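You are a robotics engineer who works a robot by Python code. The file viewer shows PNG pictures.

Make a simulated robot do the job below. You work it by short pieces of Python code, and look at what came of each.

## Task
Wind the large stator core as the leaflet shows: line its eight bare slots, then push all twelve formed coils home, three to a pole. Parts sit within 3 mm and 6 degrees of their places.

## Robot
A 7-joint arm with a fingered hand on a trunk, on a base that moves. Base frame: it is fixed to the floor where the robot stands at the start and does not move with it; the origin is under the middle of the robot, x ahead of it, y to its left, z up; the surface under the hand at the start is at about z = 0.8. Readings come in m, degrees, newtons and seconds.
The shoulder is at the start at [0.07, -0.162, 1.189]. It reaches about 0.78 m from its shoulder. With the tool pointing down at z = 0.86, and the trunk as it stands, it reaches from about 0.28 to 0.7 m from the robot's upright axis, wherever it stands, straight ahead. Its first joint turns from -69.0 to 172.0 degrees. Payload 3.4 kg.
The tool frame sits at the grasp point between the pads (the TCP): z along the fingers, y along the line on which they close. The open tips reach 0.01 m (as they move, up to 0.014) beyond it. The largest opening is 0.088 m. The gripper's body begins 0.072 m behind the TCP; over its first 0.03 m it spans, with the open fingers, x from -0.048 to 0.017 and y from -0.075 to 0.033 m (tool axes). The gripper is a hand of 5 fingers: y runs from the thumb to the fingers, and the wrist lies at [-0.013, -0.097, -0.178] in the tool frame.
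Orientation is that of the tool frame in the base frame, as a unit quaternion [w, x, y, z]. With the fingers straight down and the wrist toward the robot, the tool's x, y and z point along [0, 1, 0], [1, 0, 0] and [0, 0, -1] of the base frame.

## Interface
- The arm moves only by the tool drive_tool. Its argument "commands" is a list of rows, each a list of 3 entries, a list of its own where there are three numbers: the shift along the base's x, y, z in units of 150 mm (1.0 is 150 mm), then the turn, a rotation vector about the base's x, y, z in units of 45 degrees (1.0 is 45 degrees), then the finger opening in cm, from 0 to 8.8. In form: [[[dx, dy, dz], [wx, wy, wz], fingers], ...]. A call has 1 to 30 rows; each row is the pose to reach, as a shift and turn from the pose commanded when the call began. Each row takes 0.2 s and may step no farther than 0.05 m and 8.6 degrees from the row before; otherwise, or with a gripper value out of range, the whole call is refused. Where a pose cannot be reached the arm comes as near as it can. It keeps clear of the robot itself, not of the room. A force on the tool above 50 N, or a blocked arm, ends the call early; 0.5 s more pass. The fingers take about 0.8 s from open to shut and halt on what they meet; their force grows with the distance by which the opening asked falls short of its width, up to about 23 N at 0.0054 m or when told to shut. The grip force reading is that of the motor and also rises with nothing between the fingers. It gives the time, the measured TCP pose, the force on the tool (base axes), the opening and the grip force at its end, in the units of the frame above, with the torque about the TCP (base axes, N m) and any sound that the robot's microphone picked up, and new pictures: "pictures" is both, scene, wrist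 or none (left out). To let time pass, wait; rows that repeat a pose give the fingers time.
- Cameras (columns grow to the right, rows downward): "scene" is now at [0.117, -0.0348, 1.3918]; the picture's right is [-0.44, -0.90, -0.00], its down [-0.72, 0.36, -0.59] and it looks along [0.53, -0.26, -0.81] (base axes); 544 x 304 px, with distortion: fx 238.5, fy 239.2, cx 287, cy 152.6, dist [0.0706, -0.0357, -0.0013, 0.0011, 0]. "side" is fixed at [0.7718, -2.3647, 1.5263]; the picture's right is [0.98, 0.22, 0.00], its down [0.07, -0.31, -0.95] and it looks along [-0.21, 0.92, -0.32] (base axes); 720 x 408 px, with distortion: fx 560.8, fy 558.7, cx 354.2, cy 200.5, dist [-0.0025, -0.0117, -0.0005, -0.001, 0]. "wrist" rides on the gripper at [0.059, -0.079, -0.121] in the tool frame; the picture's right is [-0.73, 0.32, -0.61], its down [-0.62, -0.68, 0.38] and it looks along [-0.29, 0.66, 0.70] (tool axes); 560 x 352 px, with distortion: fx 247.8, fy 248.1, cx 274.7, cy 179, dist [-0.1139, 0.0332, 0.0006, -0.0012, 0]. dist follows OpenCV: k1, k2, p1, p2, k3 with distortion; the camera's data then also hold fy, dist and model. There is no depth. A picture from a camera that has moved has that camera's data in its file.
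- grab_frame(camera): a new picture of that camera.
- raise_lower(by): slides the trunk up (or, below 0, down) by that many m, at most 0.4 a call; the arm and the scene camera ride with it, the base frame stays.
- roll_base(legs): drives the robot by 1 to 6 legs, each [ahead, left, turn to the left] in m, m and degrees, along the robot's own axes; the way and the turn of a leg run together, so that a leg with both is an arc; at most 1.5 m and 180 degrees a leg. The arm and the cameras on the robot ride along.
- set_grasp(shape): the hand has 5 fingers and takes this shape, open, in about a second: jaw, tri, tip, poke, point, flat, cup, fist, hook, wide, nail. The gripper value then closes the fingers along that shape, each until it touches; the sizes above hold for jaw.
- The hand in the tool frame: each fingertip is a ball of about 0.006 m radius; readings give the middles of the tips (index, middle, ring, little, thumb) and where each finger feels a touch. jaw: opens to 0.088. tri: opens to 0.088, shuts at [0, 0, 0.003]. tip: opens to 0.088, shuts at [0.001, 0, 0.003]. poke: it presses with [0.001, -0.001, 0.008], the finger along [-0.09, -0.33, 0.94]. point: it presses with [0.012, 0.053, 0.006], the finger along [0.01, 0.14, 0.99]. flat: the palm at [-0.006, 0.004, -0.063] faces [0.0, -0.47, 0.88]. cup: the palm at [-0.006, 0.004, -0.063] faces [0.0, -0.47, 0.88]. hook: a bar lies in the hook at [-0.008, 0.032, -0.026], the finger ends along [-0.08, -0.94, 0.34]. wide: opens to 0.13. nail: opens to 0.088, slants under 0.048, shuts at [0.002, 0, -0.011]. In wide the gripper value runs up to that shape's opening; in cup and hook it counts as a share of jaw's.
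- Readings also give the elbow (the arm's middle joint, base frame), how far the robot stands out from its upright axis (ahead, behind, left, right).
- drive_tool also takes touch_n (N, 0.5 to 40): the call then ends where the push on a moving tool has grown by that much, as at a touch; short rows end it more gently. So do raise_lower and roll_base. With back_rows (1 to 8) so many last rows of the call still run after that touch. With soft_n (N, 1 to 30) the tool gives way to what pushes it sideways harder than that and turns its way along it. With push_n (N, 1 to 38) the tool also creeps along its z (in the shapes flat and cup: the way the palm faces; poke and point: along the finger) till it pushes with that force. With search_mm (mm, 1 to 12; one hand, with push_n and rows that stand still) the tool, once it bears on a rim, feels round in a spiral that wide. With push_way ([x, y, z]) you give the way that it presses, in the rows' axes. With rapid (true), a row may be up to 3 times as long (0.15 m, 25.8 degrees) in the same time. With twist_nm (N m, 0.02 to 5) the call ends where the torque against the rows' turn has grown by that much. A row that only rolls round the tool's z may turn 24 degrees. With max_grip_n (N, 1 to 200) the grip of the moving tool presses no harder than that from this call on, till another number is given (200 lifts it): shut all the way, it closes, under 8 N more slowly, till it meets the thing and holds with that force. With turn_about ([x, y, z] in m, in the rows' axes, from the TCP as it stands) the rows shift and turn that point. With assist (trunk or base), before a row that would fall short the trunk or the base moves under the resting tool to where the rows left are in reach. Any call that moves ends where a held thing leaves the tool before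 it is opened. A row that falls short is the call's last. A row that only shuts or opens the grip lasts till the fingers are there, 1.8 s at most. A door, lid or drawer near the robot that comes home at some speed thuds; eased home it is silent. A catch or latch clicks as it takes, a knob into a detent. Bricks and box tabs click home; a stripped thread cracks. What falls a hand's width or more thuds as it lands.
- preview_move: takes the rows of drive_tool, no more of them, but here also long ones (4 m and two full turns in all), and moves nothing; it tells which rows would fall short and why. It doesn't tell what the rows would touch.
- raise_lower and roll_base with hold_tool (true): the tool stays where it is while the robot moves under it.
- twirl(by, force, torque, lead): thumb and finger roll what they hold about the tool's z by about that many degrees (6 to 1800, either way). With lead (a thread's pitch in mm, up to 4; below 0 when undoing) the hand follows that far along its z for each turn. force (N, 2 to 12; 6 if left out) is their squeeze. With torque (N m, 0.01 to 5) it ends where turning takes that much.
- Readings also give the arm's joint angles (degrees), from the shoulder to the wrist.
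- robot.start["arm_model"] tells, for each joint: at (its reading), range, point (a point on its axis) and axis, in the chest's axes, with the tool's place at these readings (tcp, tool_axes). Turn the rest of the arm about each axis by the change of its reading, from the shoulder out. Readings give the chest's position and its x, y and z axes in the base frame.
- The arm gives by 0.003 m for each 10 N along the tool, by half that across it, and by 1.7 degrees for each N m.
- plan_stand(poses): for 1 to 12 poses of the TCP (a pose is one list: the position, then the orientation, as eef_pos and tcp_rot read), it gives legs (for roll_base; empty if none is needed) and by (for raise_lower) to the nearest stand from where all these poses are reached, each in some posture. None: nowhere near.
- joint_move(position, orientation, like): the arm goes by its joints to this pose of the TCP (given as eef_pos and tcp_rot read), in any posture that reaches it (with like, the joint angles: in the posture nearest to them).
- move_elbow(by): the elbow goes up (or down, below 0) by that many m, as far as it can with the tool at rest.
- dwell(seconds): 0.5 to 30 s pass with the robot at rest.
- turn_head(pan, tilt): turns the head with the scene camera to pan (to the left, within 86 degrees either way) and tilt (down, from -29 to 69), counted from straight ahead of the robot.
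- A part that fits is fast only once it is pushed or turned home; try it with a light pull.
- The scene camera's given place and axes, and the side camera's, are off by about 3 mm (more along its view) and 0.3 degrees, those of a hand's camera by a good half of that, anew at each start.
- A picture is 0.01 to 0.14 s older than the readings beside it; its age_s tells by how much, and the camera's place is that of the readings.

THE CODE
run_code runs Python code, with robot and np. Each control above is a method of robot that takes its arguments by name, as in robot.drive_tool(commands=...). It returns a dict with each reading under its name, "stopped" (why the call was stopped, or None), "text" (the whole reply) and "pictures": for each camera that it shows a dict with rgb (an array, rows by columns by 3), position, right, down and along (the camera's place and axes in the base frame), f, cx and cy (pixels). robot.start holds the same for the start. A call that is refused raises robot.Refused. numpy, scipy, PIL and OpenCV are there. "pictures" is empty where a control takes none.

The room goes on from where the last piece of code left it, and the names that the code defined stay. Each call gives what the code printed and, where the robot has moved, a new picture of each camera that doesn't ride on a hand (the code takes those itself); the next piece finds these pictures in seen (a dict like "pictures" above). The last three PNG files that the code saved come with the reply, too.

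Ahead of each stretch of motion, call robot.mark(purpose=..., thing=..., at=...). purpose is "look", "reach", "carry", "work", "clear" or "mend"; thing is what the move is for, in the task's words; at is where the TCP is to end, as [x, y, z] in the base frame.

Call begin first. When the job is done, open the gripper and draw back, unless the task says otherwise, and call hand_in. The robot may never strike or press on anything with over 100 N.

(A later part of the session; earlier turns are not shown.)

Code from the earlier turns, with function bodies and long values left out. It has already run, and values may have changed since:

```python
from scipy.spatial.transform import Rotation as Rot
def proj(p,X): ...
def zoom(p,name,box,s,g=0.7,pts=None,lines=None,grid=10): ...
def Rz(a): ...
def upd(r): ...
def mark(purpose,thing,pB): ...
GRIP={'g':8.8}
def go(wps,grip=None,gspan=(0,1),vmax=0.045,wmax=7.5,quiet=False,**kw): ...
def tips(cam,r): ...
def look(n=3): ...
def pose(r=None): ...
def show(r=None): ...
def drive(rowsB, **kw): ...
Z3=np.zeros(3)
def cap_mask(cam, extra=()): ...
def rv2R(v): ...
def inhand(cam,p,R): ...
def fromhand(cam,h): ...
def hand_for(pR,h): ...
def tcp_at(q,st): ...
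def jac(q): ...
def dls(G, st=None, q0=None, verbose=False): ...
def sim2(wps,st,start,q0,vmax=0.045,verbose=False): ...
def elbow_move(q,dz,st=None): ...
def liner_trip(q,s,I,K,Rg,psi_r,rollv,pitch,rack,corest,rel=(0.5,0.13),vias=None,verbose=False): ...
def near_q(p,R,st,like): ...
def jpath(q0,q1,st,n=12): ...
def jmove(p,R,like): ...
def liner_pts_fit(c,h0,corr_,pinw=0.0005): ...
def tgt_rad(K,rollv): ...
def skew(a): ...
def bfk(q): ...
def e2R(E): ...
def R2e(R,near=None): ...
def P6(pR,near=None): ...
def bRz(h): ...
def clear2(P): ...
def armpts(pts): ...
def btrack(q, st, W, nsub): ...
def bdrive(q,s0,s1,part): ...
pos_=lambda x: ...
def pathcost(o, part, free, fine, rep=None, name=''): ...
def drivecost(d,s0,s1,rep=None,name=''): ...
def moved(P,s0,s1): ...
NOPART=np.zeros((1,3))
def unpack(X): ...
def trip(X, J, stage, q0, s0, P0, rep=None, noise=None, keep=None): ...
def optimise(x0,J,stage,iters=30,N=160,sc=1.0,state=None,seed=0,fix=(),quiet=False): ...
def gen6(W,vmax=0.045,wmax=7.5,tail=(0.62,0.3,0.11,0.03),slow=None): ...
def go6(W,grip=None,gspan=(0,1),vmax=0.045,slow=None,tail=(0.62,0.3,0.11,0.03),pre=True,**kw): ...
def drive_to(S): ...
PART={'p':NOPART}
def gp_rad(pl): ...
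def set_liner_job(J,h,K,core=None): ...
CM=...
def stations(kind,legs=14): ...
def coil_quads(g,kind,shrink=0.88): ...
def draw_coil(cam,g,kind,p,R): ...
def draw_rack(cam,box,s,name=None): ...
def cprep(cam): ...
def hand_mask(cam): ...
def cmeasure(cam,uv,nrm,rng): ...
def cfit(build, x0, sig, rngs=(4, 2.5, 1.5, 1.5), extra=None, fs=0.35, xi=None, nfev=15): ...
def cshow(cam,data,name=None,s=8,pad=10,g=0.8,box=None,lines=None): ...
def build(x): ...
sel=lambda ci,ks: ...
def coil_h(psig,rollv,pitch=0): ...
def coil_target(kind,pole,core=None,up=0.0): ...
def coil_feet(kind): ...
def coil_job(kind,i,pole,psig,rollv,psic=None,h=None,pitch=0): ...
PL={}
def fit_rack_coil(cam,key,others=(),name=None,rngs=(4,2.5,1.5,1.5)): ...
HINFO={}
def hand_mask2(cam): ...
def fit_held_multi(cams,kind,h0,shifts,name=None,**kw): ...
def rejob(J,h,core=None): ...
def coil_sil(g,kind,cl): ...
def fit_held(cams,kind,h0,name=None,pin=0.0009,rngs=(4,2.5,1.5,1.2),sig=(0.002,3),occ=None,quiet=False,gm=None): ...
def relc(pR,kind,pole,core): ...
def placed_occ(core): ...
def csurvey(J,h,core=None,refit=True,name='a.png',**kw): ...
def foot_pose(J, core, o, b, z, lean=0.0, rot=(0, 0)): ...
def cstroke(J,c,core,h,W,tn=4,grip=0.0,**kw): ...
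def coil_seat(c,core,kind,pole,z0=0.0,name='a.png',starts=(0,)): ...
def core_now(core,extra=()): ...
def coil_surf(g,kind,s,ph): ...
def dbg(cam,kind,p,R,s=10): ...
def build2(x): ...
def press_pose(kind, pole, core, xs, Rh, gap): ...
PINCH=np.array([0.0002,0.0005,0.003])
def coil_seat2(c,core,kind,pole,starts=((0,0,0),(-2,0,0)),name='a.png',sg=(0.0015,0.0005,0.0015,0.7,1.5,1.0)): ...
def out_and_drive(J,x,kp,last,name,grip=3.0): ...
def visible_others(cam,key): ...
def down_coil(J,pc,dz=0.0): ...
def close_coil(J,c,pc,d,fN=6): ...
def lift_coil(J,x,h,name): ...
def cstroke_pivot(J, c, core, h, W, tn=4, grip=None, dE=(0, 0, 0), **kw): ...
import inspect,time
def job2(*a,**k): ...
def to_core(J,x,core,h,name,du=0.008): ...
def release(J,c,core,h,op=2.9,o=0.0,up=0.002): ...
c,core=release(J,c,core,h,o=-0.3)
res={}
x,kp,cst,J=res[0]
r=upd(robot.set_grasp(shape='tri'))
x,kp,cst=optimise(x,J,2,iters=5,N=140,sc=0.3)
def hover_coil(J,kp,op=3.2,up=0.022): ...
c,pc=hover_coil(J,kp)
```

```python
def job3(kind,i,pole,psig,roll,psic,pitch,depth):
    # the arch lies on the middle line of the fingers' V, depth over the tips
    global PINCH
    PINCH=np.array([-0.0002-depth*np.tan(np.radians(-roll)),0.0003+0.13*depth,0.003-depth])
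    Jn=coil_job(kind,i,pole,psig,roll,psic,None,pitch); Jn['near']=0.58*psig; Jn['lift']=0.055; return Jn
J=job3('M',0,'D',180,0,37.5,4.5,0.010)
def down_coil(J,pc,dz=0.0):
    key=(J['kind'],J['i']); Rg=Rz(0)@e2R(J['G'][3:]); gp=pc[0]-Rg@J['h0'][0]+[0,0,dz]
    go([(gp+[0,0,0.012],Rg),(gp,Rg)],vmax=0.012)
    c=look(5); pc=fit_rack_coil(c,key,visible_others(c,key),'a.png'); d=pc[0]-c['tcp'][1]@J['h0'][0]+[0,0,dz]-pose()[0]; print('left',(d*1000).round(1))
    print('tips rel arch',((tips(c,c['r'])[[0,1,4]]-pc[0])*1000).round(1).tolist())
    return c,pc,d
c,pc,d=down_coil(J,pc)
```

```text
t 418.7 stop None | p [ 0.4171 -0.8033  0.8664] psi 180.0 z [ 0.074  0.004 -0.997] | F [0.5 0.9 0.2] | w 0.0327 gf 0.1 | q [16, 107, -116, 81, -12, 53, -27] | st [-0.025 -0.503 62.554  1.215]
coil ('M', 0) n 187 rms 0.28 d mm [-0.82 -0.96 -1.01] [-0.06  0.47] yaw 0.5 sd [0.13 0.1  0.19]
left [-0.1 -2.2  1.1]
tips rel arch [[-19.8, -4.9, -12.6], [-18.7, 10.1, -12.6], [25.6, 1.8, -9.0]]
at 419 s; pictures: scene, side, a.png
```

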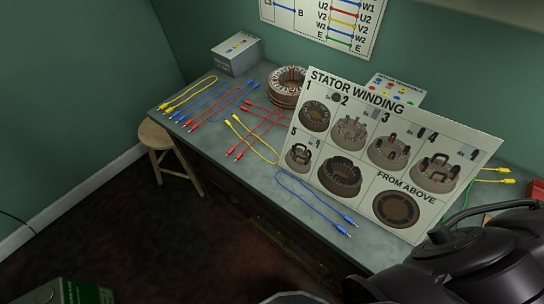

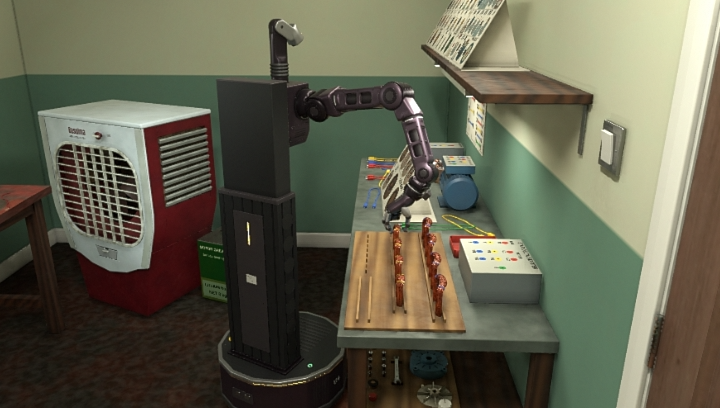

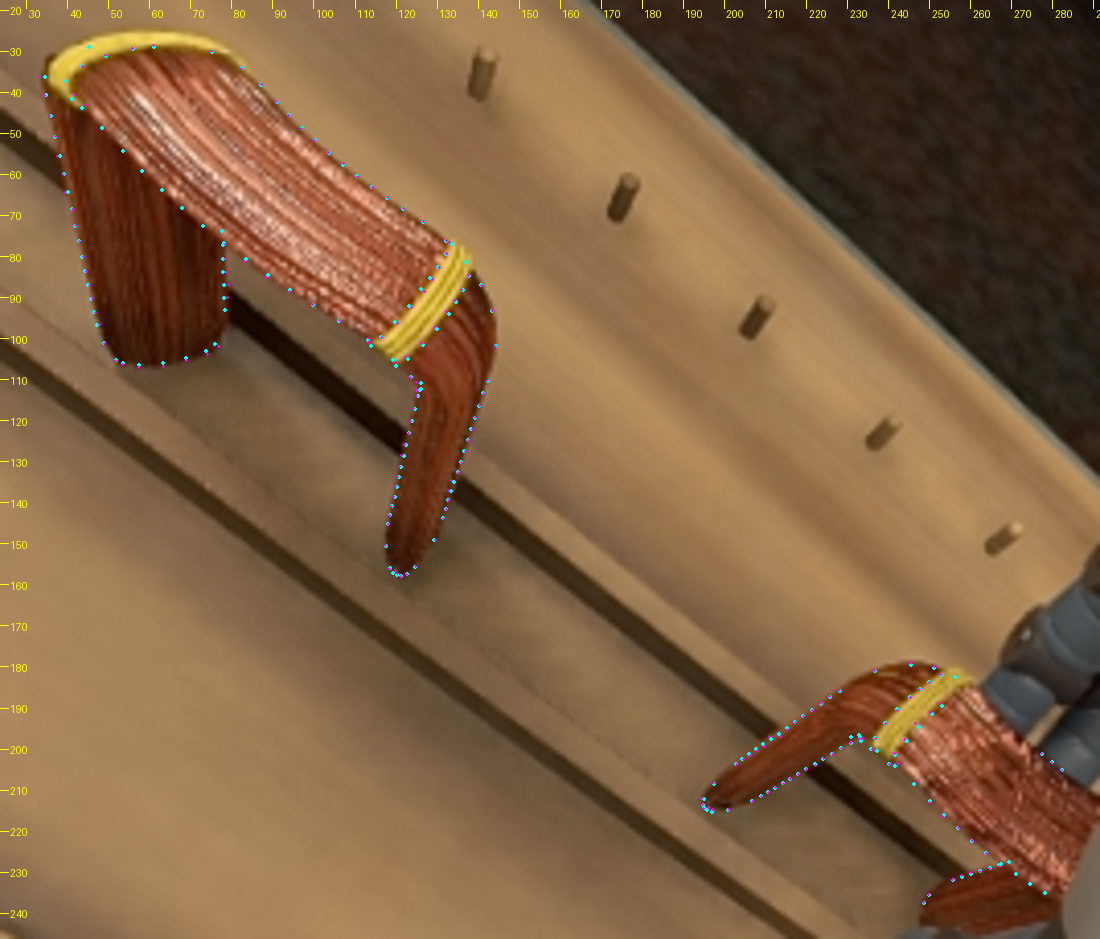

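```python
def hand_mask2(cam):
    m=cap_mask(cam).astype(np.uint8); u=proj(cam,tips(cam,cam['r'])[0])[0]
    return m>0
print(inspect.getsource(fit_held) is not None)
_hm2_old=None
r=drive([(d*0.8,Z3,2.6),(d*0.9,Z3,2.0),(d*0.9,Z3,0.0),(d*0.9,Z3,0.0)],max_grip_n=3); c=look(5)
print(r['fingertips']); zoom(c,'b.png',(180,150,320,290),7.5)
```

```text
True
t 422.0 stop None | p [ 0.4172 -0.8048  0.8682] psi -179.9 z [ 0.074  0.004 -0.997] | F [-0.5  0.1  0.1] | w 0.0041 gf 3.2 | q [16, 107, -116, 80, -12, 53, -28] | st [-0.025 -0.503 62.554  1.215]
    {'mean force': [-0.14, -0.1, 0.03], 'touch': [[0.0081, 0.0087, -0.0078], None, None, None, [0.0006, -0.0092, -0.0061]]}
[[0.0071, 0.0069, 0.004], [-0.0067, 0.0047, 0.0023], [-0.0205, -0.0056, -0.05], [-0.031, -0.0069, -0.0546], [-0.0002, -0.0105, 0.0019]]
at 422 s; pictures: scene, side, b.png
```

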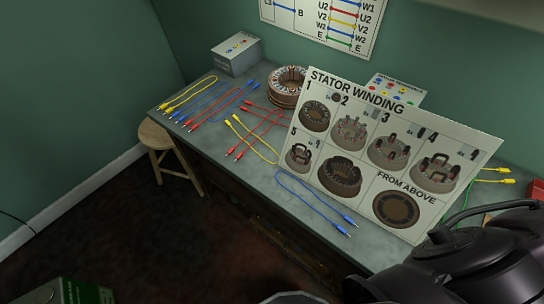

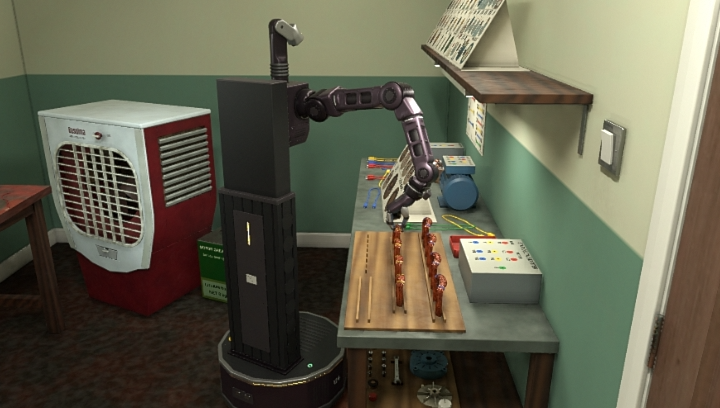

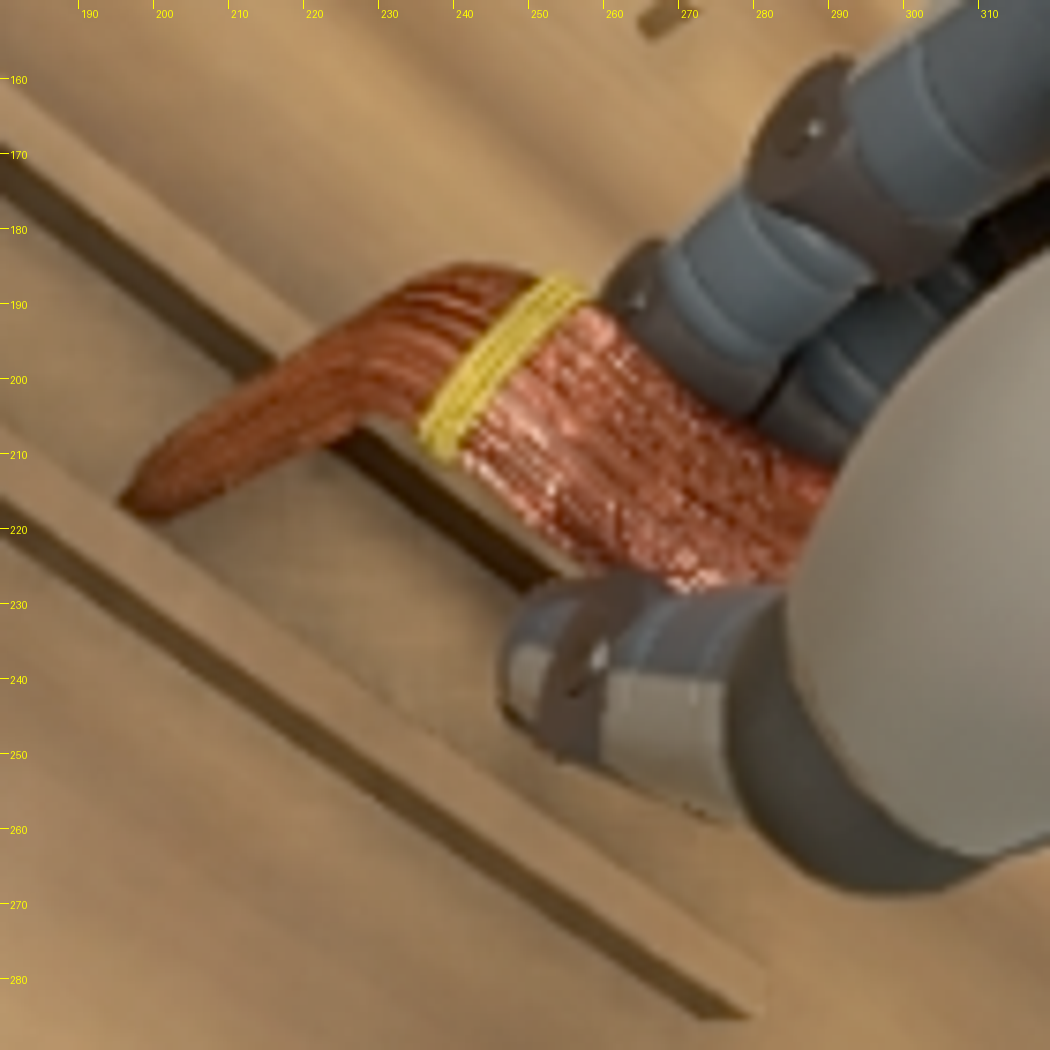

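```python
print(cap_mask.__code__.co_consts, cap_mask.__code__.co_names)
m=cap_mask(c); im=c['rgb'].copy(); im[m]=(im[m]*0.5+np.array([0,0,120])).astype(np.uint8); zoom(im,'b.png',(180,110,400,300),5)
h0=inhand(c,pc[0],pc[1]); h=fit_held_multi([c],'M',h0,[(0,0,0),(2,0,0),(2,0,0,0,0,4),(2,0,0,0,0,-4),(2,0,2,0,3,0)],'a.png')
print('in rack',((fromhand(c,h)[0]-pc[0])*1000).round(1),Rot.from_matrix(fromhand(c,h)[1]).as_rotvec(degrees=True).round(1))
```

```text
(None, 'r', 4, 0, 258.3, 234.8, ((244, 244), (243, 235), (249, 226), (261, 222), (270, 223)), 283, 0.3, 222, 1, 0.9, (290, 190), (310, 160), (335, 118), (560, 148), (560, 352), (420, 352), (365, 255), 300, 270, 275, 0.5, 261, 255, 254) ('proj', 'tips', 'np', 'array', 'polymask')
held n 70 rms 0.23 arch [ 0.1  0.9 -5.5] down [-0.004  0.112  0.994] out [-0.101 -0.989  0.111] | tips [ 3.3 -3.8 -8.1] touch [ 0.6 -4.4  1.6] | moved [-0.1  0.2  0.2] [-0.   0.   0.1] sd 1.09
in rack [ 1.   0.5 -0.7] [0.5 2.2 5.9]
at 422 s; pictures: b.png, a.png
```

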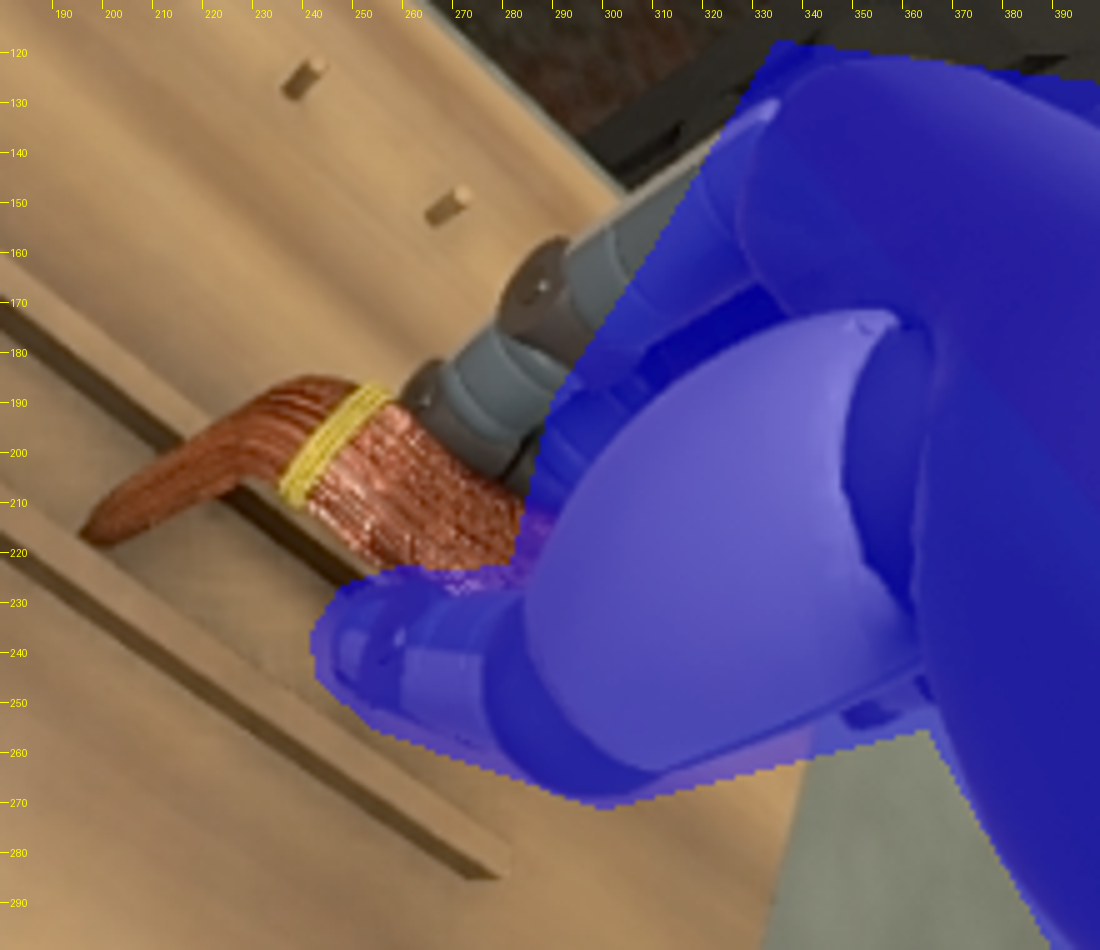

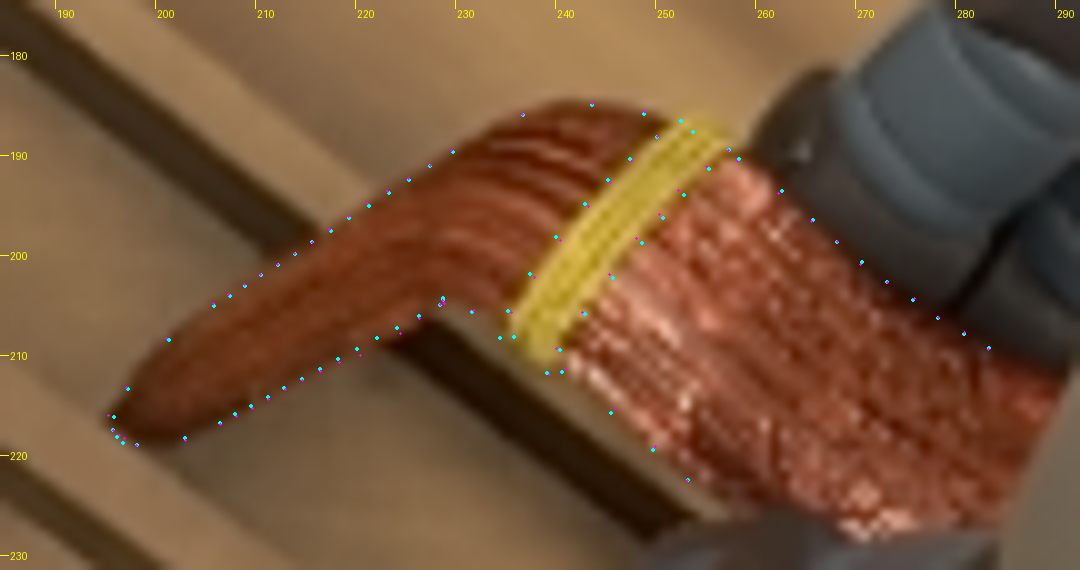

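```python
def lift_coil(J,x,h,name,starts=None):
    J['h']=h; rejob(J,h); x,kp,cst=optimise(x,J,3,iters=6,N=140,sc=0.3,quiet=True)
    mark('carry',name,J['Tp'][:3]); r=go6(kp['lift'],vmax=0.04,slow=[(0,0.7,0.016)]); c=look(5); print([r['fingertips'][i] for i in (0,1,4)])
    h=fit_held_multi([c],J['kind'],h,starts or [(0,0,0),(0,0,3),(0,0,0,0,0,5),(0,0,0,4,0,0),(0,0,0,-4,0,0),(0,0,1,0,-5,0),(0,0,1,0,5,0),(0,0,2,0,-11,0),(0,0,2,0,11,0)],'a.png'); J['h']=h; rejob(J,h)
    print('rot vs plan',Rot.from_matrix(J['h0'][1].T@h[1]).as_rotvec(degrees=True).round(1),'Tp',J['Tp'].round(3)); zoom(c,'b.png',(150,140,330,300),6)
    return x,c,h
x,c,h=lift_coil(J,x,h,'middle coil 1')
```

```text
model {'n': 12, 'm': 15, 'step': 5, 'ac': np.float64(0.087), 'hc': np.float64(0.083), 'err': np.float64(0.0), 'q': [6, 131, -104, 102, 6, 63, -1]}
preview: every row is in reach
t 424.7 stop None | p [ 0.3922 -0.7138  1.0003] psi 139.4 z [ 0.028 -0.049 -0.998] | F [-0.5 -0.6 -1.3] | w 0.004 gf 3.2 | q [8, 132, -104, 103, 4, 62, 0] | st [-0.025 -0.503 62.554  1.215]
    {'touch': [[0.008, 0.0074, -0.0083], None, None, None, [0.001, -0.009, -0.006]]}
[[0.0071, 0.0069, 0.004], [-0.0067, 0.0047, 0.0023], [-0.0002, -0.0105, 0.0019]]
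held n 65 rms 0.20 arch [ 0.1  0.5 -6.2] down [0.013 0.087 0.996] out [-0.126 -0.988  0.087] | tips [ 2.7 -3.6 -8.9] touch [ 0.7 -4.6  1. ] | moved [ 0.  -0.2 -0.3] [-0.  -0.1 -0.3] sd 1.15
rot vs plan [-0.7  0.5  7.2] Tp [ 0.613 -0.021  0.935 30.201 -0.737  4.964]
at 425 s; pictures: scene, side, a.png, b.png
```

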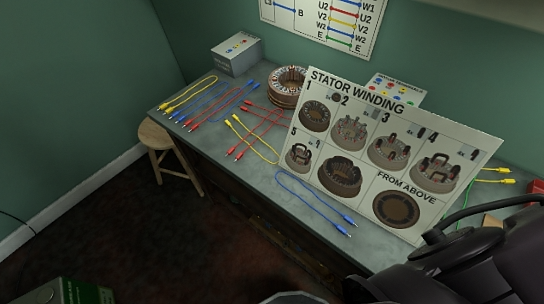

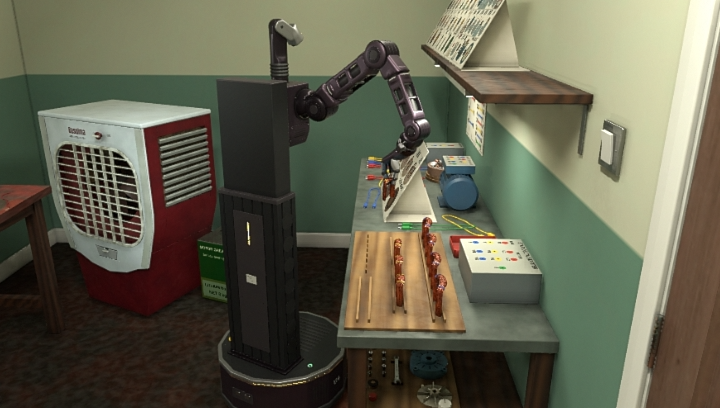

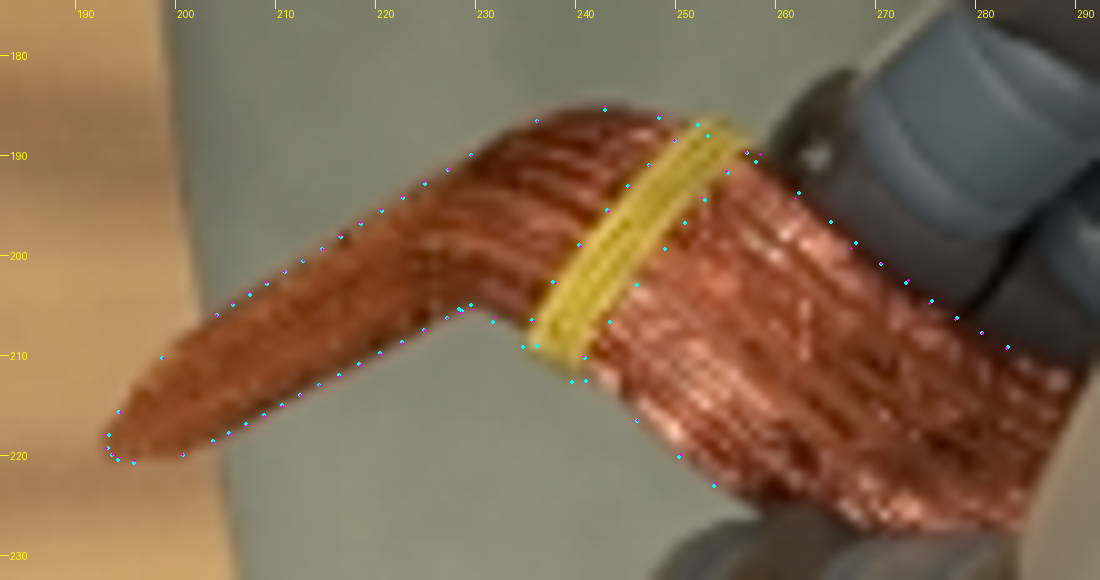

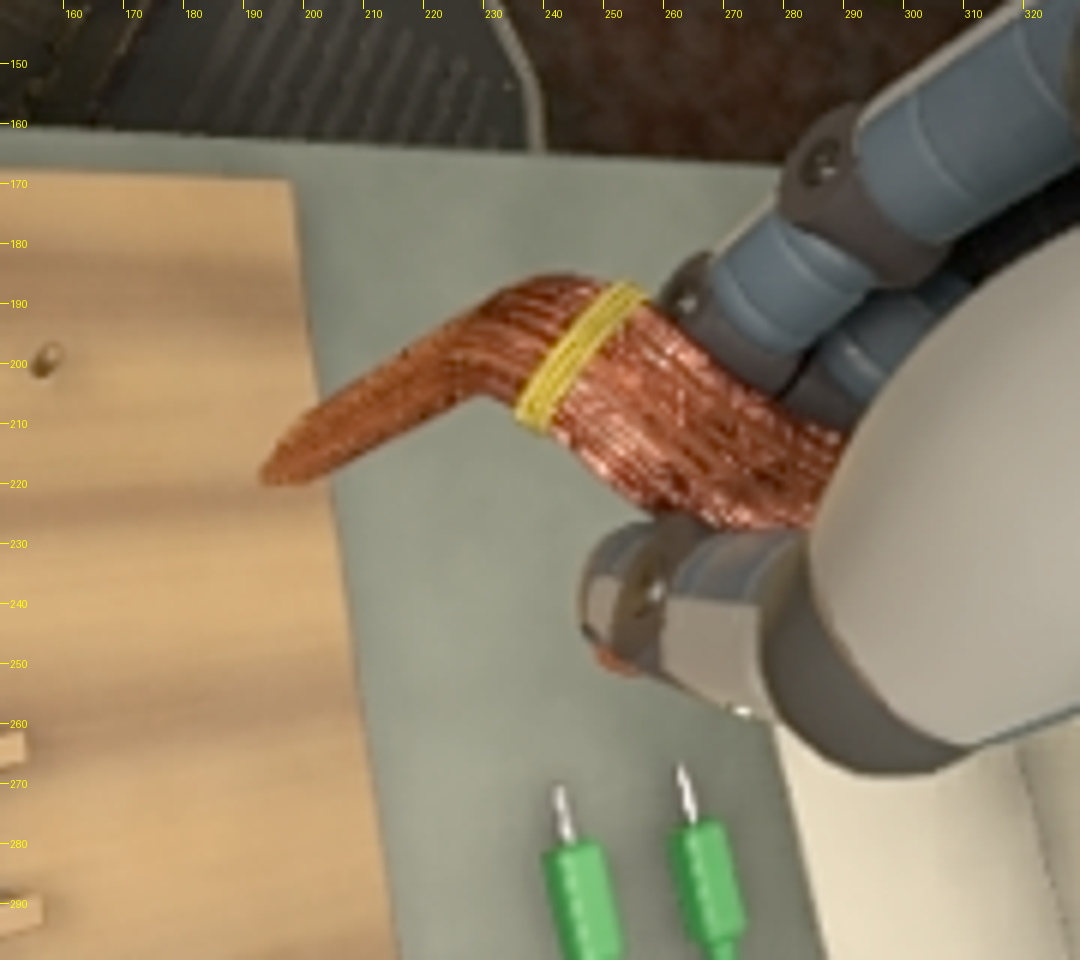

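```python
def at_core(J,x,h):
    c=look(5); h=fit_held_multi([c],J['kind'],h,[(0,0,0),(0,0,0,4,0,0),(0,0,0,-4,0,0),(0,0,0,0,-4,0),(0,0,0,0,4,0),(0,0,0,0,0,4)],'a.png'); J['h']=h; rejob(J,h); print('Tp',J['Tp'].round(3))
    x,kp,cst=optimise(x,J,5,iters=8,N=140,sc=0.3); print(kp['approach'].round(3)); return x,kp,c,h
def to_core(J,x,name,du=0.005):
    x,kp,cst=optimise(x,J,4,iters=12,N=140,sc=0.3,quiet=True)
    S=unpack(x)['S2'].copy(); S[0]=min(S[0]+du,-0.033); mark('carry',name,J['Tp'][:3]); drive_to(S); return x
x=to_core(J,x,'middle coil 1'); x,kp,c,h=at_core(J,x,h)
```

```text
drive clr 0.045 umax -0.025 tin 0.143
t 428.6 stop None | p [ 0.3716 -0.106   1.0003] psi 139.1 z [ 0.028 -0.049 -0.998] | F [ 0.6  0.2 -1.9] | w 0.004 gf 3.3 | q [8, 132, -104, 103, 4, 62, 0] | st [-0.043  0.109 62.145  1.216]
    {'touch': [[0.0079, 0.008, -0.008], None, None, None, [0.001, -0.0089, -0.0062]]}
landed off [-0.007  0.004 -0.086]
held n 61 rms 0.21 arch [-0.1  0.9 -5.3] down [0.013 0.087 0.996] out [-0.116 -0.989  0.088] | tips [ 3.  -3.9 -8. ] touch [ 0.7 -4.7  1.9] | moved [-0.   0.1  0.2] [0. 0. 0.] sd 1.16
Tp [ 0.612 -0.021  0.936 30.741 -0.769  4.999]
cost 21.4
approach  rows 16 m 17 fine 31 rate 8 ac 0.030 hc 0.035/0.050 err 0.0018 q [2, 106, -81, 80, 62, 18, 64]
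{'V1': [0.47, 0.006, 0.93, 68.792, -8.381, -4.003], 'C1': [0.361, -0.347, 1.005, 108.782, -4.979, 2.423], 'S1': [-0.037, -0.493, 62.928], 'C2': [0.417, -0.21, 0.999, 139.689, 1.14, 2.813], 'S2': [-0.041, 0.105, 62.231], 'V2': [0.563, 0.011, 0.969, 66.948, 0.094, 4.188]}
[[  0.372  -0.106   1.    138.994   1.056   3.033]
 [  0.563   0.011   0.969  66.948   0.094   4.188]
 [  0.612  -0.021   0.956  30.741  -0.769   4.999]
 [  0.612  -0.021   0.936  30.741  -0.769   4.999]
 [  0.612  -0.021   0.876  30.741  -0.769   4.999]]
at 429 s; pictures: scene, side, a.png
```

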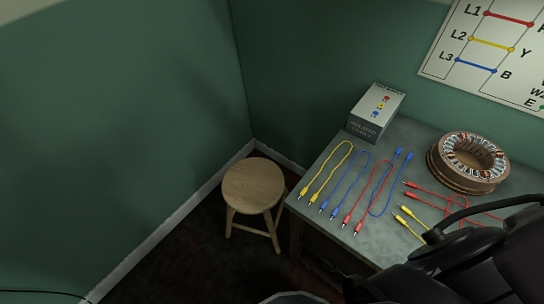

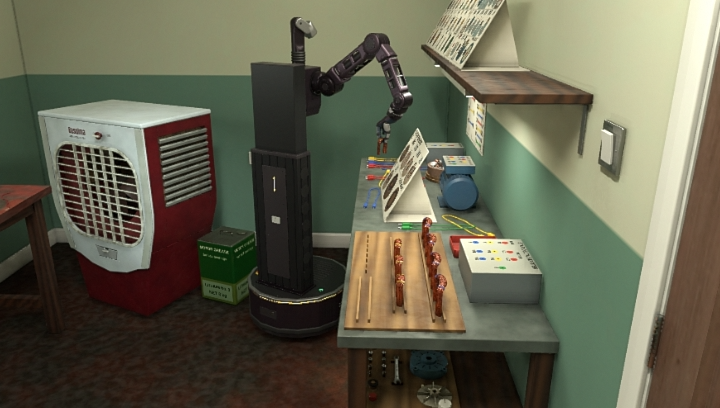

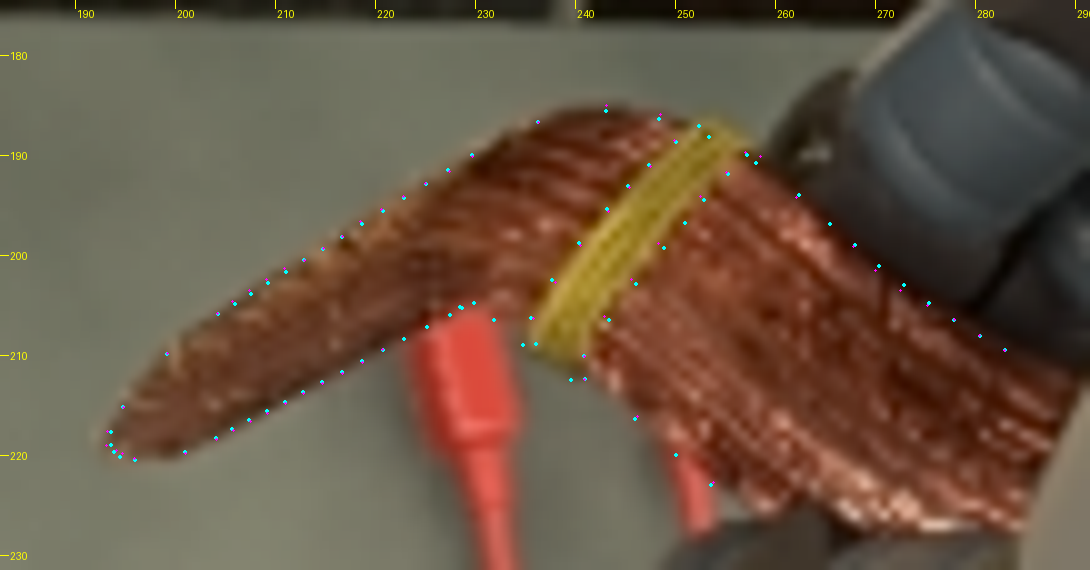

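```python
def fit_held2(cams,kind,h0,z0=None,sz=0.0005,name=None,rngs=(2.5,1.5,1.2),occ=None,extra_pts=None,sig=(0.002,3),quiet=False):
    for c in cams: c['mask']=cap_mask(c)
    tc=[np.mean([np.mean([a for a in t[:2] if a is not None],0),t[4]],0) for t in (c['r'].get('touch') for c in cams) if t and (t[0] is not None or t[1] is not None) and t[4] is not None]; tc=np.mean(tc,0) if tc else None
    H=lambda x:(h0[0]+x[:3],rv2R(x[3:])@h0[1])
    def build(x): return [(c,CM,kind,*fromhand(c,H(x)),occ) for c in cams]
    def ex(x):
        hh=H(x); o=[]
        if tc is not None: o.append((hh[1].T@(tc-hh[0]))[0]/0.001)
        if z0 is not None: o.append((hh[0][2]-z0)/sz)
        return o
    x,info=cfit(build,np.zeros(6),[sig[0]]*3+[sig[1]]*3,rngs,extra=ex); h=H(x); HINFO['i']=info
    F=coil_feet(kind); Jm=np.array([np.c_[np.eye(3),-np.radians(1)*skew(h[1]@f)] for f in F]); sdF=[np.sqrt(np.diag(h[1].T@j@info['cov']@j.T@h[1]))*1000 for j in Jm]
    if not quiet: print('held n',info['n'],'rms %.2f'%info['rms'],'arch',(h[0]*1000).round(1),'down',(-h[1][:,2]).round(3),'out',h[1][:,0].round(3),'touch',None if tc is None else (h[1].T@(tc-h[0])*1000).round(1),'| moved',(x[:3]*1000).round(1),(h0[1].T@x[3:]).round(1),'feet sd',np.round(sdF,1).tolist())
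    if name: full(cams[-1],kind,h,name)
    return h
def full(c,kind,h,name):
    p,R=fromhand(c,h); uv=draw_coil(c,CM,kind,p,R); ph=np.linspace(0,2*np.pi,25); L=[(proj(c,coil_surf(CM,kind,np.full(25,4.*sg),ph)/1000@R.T+p),(0,255,255)) for sg in (1,-1)]
    lo=np.maximum(uv.min(0)-10,0).astype(int); hi=(uv.max(0)+10).astype(int); zoom(c,name,(*lo,*hi),min(10,1200/max(hi-lo)),g=0.7,lines=L,pts=uv)
h=fit_held2([c],'M',h,-0.0064,name='a.png')
```

```text
held n 61 rms 0.22 arch [ 0.1  0.3 -6.2] down [0.011 0.088 0.996] out [-0.109 -0.99   0.088] touch [ 0.2 -4.4  0.9] | moved [ 0.2 -0.6 -0.9] [ 0.1  0.  -0.5] feet sd [[0.7, 0.3, 0.5], [0.4, 0.3, 0.5]]
at 429 s; pictures: a.png
```

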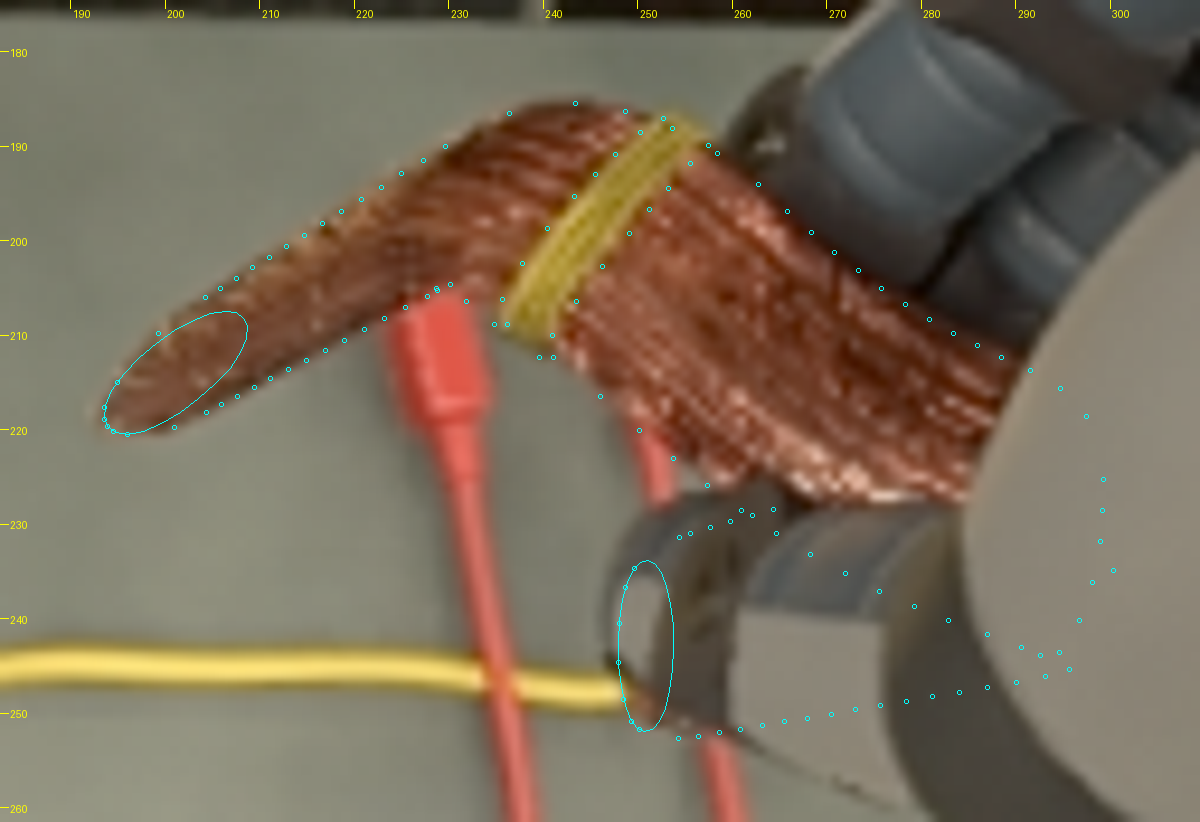

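```python
J['h']=h; rejob(J,h); x,kp,cst=optimise(x,J,5,iters=3,N=100,sc=0.15,quiet=True)
go6(kp['approach'][:-1]); c=look(5); h2=fit_held2([c],'M',h,-0.0064,occ=None); c,core,h=csurvey(J,h,core,False,'a.png')
```

```text
model {'n': 18, 'm': 16, 'step': 6, 'ac': np.float64(0.029), 'hc': np.float64(0.049), 'err': np.float64(0.0), 'q': [-2, 116, -80, 85, 57, 22, 72]}
preview: every row is in reach
t 432.4 stop None | p [ 0.6144 -0.0199  0.9344] psi 31.2 z [-0.069 -0.057 -0.996] | F [ 0.7 -0.  -0.3] | w 0.004 gf 2.9 | q [-2, 116, -80, 86, 57, 21, 72] | st [-0.043  0.109 62.145  1.216]
    {'touch': [[0.0076, 0.0083, -0.0075], None, None, None, [0.0011, -0.0087, -0.0054]]}
held n 64 rms 0.24 arch [ 0.1  0.7 -6.4] down [0.005 0.097 0.995] out [-0.129 -0.987  0.097] touch [ 0.3 -4.4  0.1] | moved [-0.   0.4 -0.2] [0.4 0.5 1.2] feet sd [[0.7, 0.3, 0.5], [0.5, 0.3, 0.5]]
core n 290 rms 0.15 [0.6649 0.0176 0.8623] yaw 37.46 [-0.0025  0.0029]
feet (out,aside,over core top) mm [[-1.8, -0.8, 12.8], [-1.7, -0.8, 12.9]] rot [-0.1 -0.1  0. ]
at 432 s; pictures: scene, side, a.png
```

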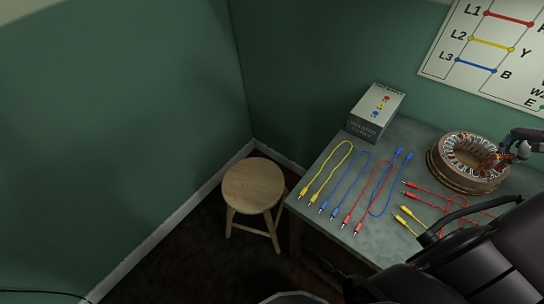

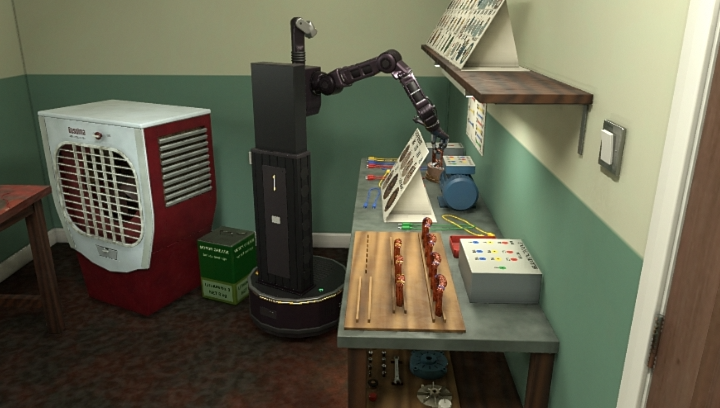

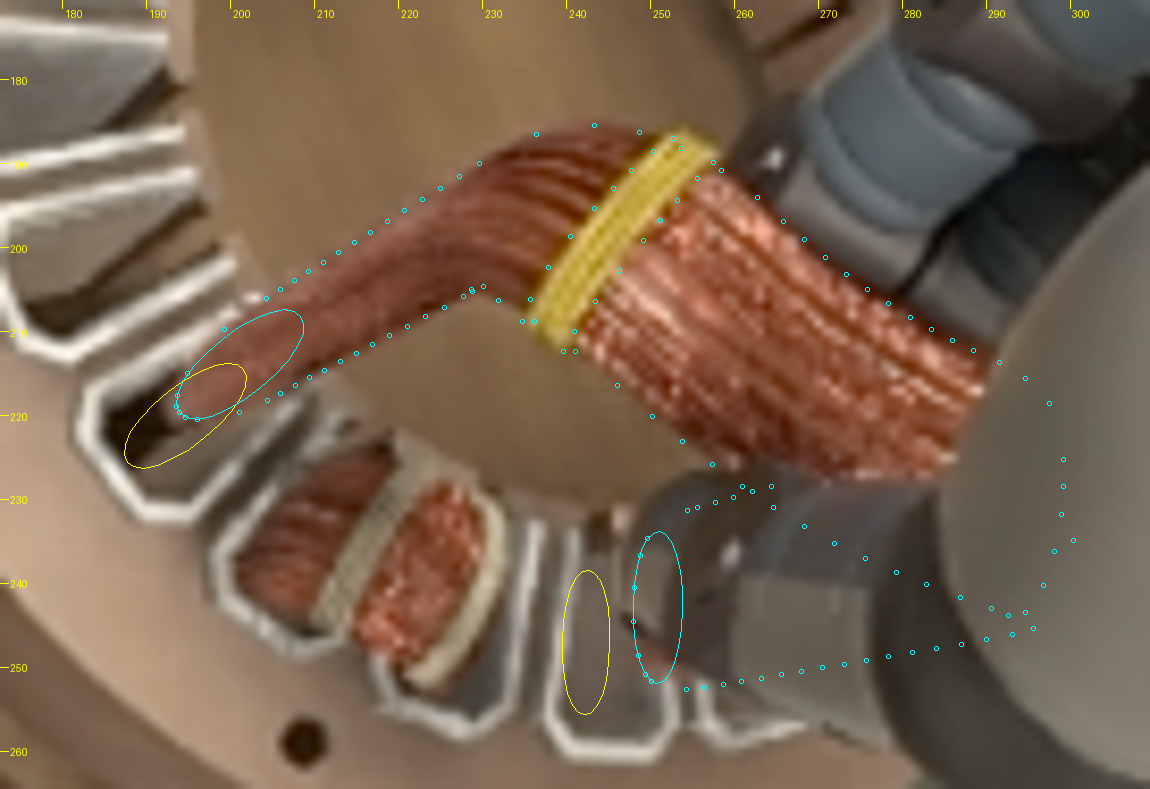

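```python
r=cstroke(J,c,core,h,[(-0.6,0,9.5,0),(-0.4,0,6.5,0),(-0.4,0,5.2,0),(-0.4,0,5.2,0)],tn=2.5)
c,core,h=csurvey(J,h,core,False,'a.png')
```

```text
t 434.1 stop None | p [ 0.6132 -0.0218  0.9265] psi 31.3 z [-0.07  -0.057 -0.996] | F [ 0.3 -0.1 -1.1] | w 0.004 gf 3.1 | q [0, 115, -81, 85, 58, 21, 70] | st [-0.042  0.108 62.145  1.215]
    {'touch': [[0.0082, 0.0078, -0.0083], None, None, None, [0.0022, -0.009, -0.0069]]}
core n 279 rms 0.16 [0.665  0.018  0.8617] yaw 37.47 [-0.001   0.0024]
feet (out,aside,over core top) mm [[0.7, 0.0, 5.5], [0.8, 0.0, 5.6]] rot [-0.1 -0.1  0.1]
at 434 s; pictures: scene, side, a.png
```

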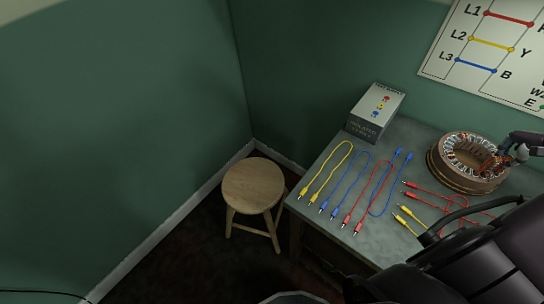

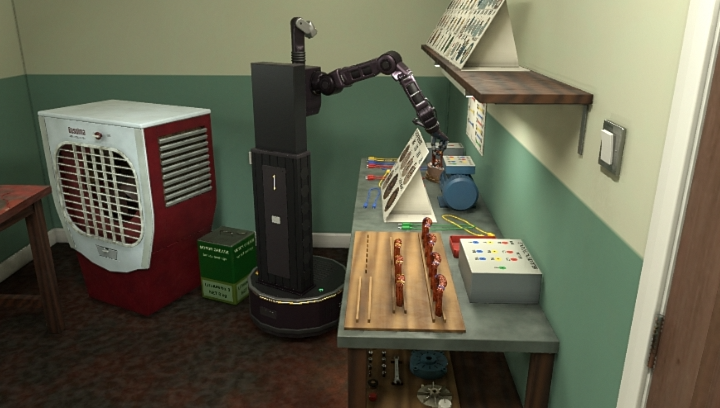

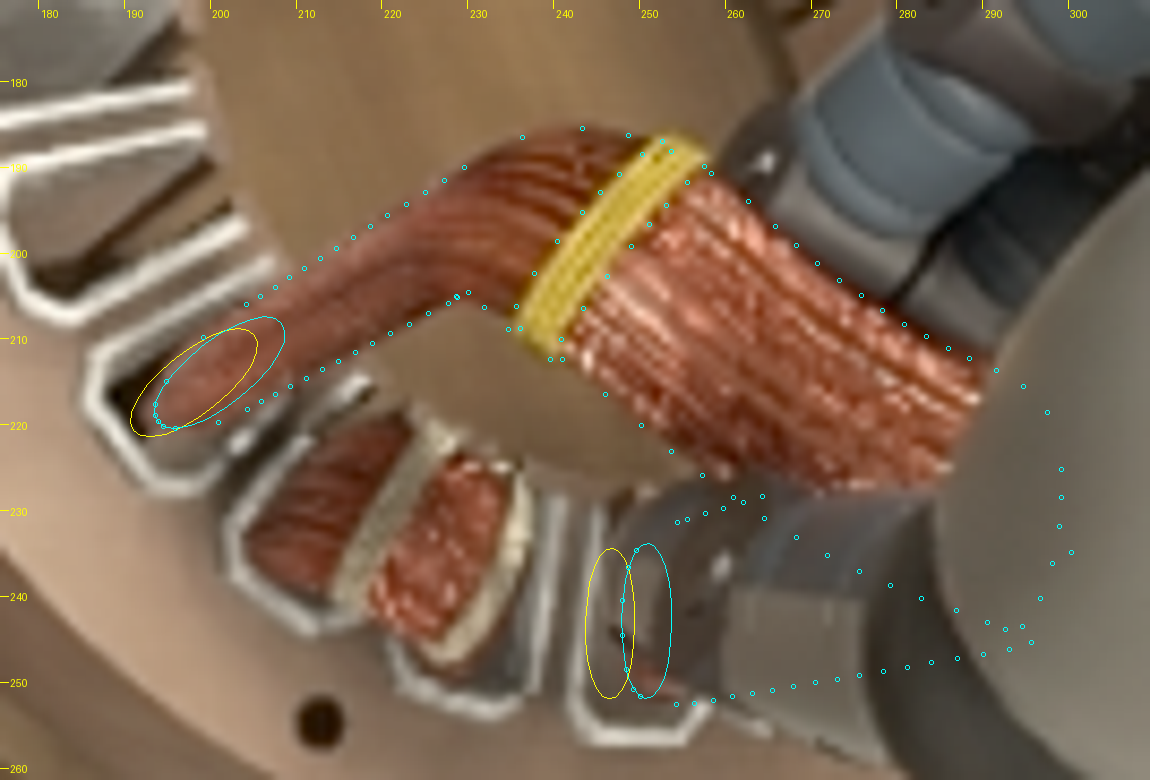

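```python
FEEDM=[(-0.3,0,4,0),(-0.3,0,2,0),(-0.3,0,-1,0),(-0.3,0,-4.5,0),(-0.3,0,-9,0),(-0.3,0,-14,0),(-0.2,0,-19,0),(-0.2,0,-24,0),(-0.1,0,-28.5,0),(-0.1,0,-31,0)]
mark('work','middle coil 1',J['Tq'][:3]+[0,0,0.0145])
r=cstroke(J,c,core,h,FEEDM,tn=2.5)
c,core,h=csurvey(J,h,core,False,'a.png')
```

```text
t 436.6 stop None | p [ 0.6146 -0.0204  0.8903] psi 31.3 z [-0.068 -0.058 -0.996] | F [ 0.7  0.1 -1.3] | w 0.004 gf 2.5 | q [3, 109, -82, 82, 60, 18, 66] | st [-0.042  0.108 62.145  1.215]
    {'touch': [[0.008, 0.0078, -0.0081], None, None, None, [0.0015, -0.0083, -0.006]]}
core n 255 rms 0.15 [0.666  0.0184 0.8621] yaw 37.50 [-0.004   0.0011]
feet (out,aside,over core top) mm [[-0.3, -0.5, -31.0], [-0.2, -0.5, -30.9]] rot [-0.1 -0.2  0.1]
at 437 s; pictures: scene, side, a.png
```

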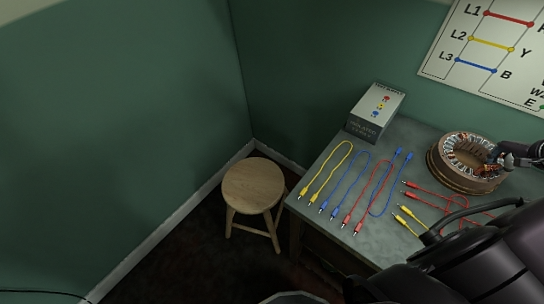

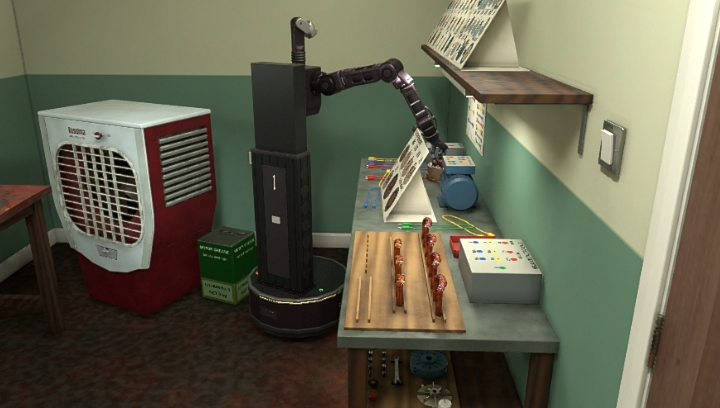

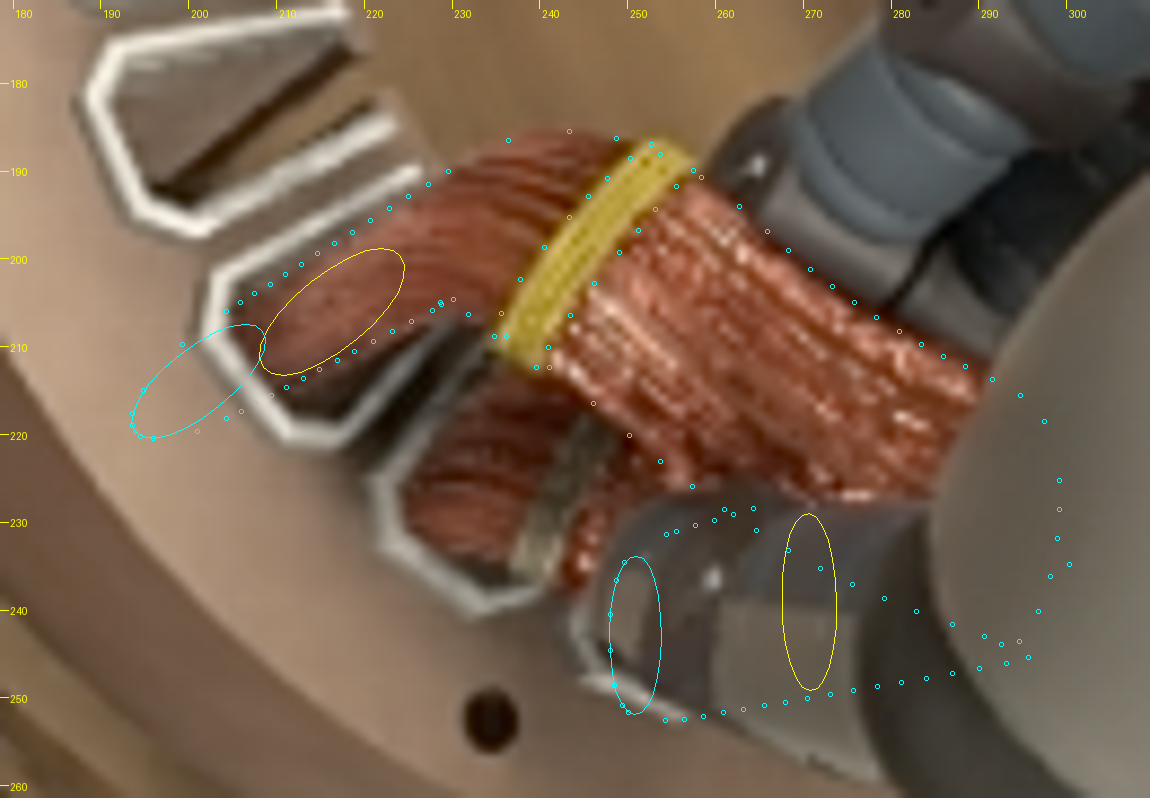

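```python
c,core=release(J,c,core,h,op=3.2,o=-0.2,up=0.001); zoom(c,'b.png',(100,60,420,330),3.3)
```

```text
t 439.0 stop None | p [ 0.6142 -0.0219  0.89  ] psi 31.3 z [-0.07  -0.058 -0.996] | F [0.  0.1 0.5] | w 0.0307 gf 0.1 | q [3, 109, -82, 82, 60, 18, 66] | st [-0.042  0.108 62.145  1.215]
None
core n 237 rms 0.15 [0.6652 0.0176 0.8619] yaw 37.54 [-0.0019  0.0024]
coil M D off mm [-0.52  0.41  0.35] rot [-0.  -0.3 -0.8] n 39 rms 0.26 sd [0.45 0.32 0.89] [0.6 1.1 0.6]
at 439 s; pictures: scene, side, a.png, b.png
```

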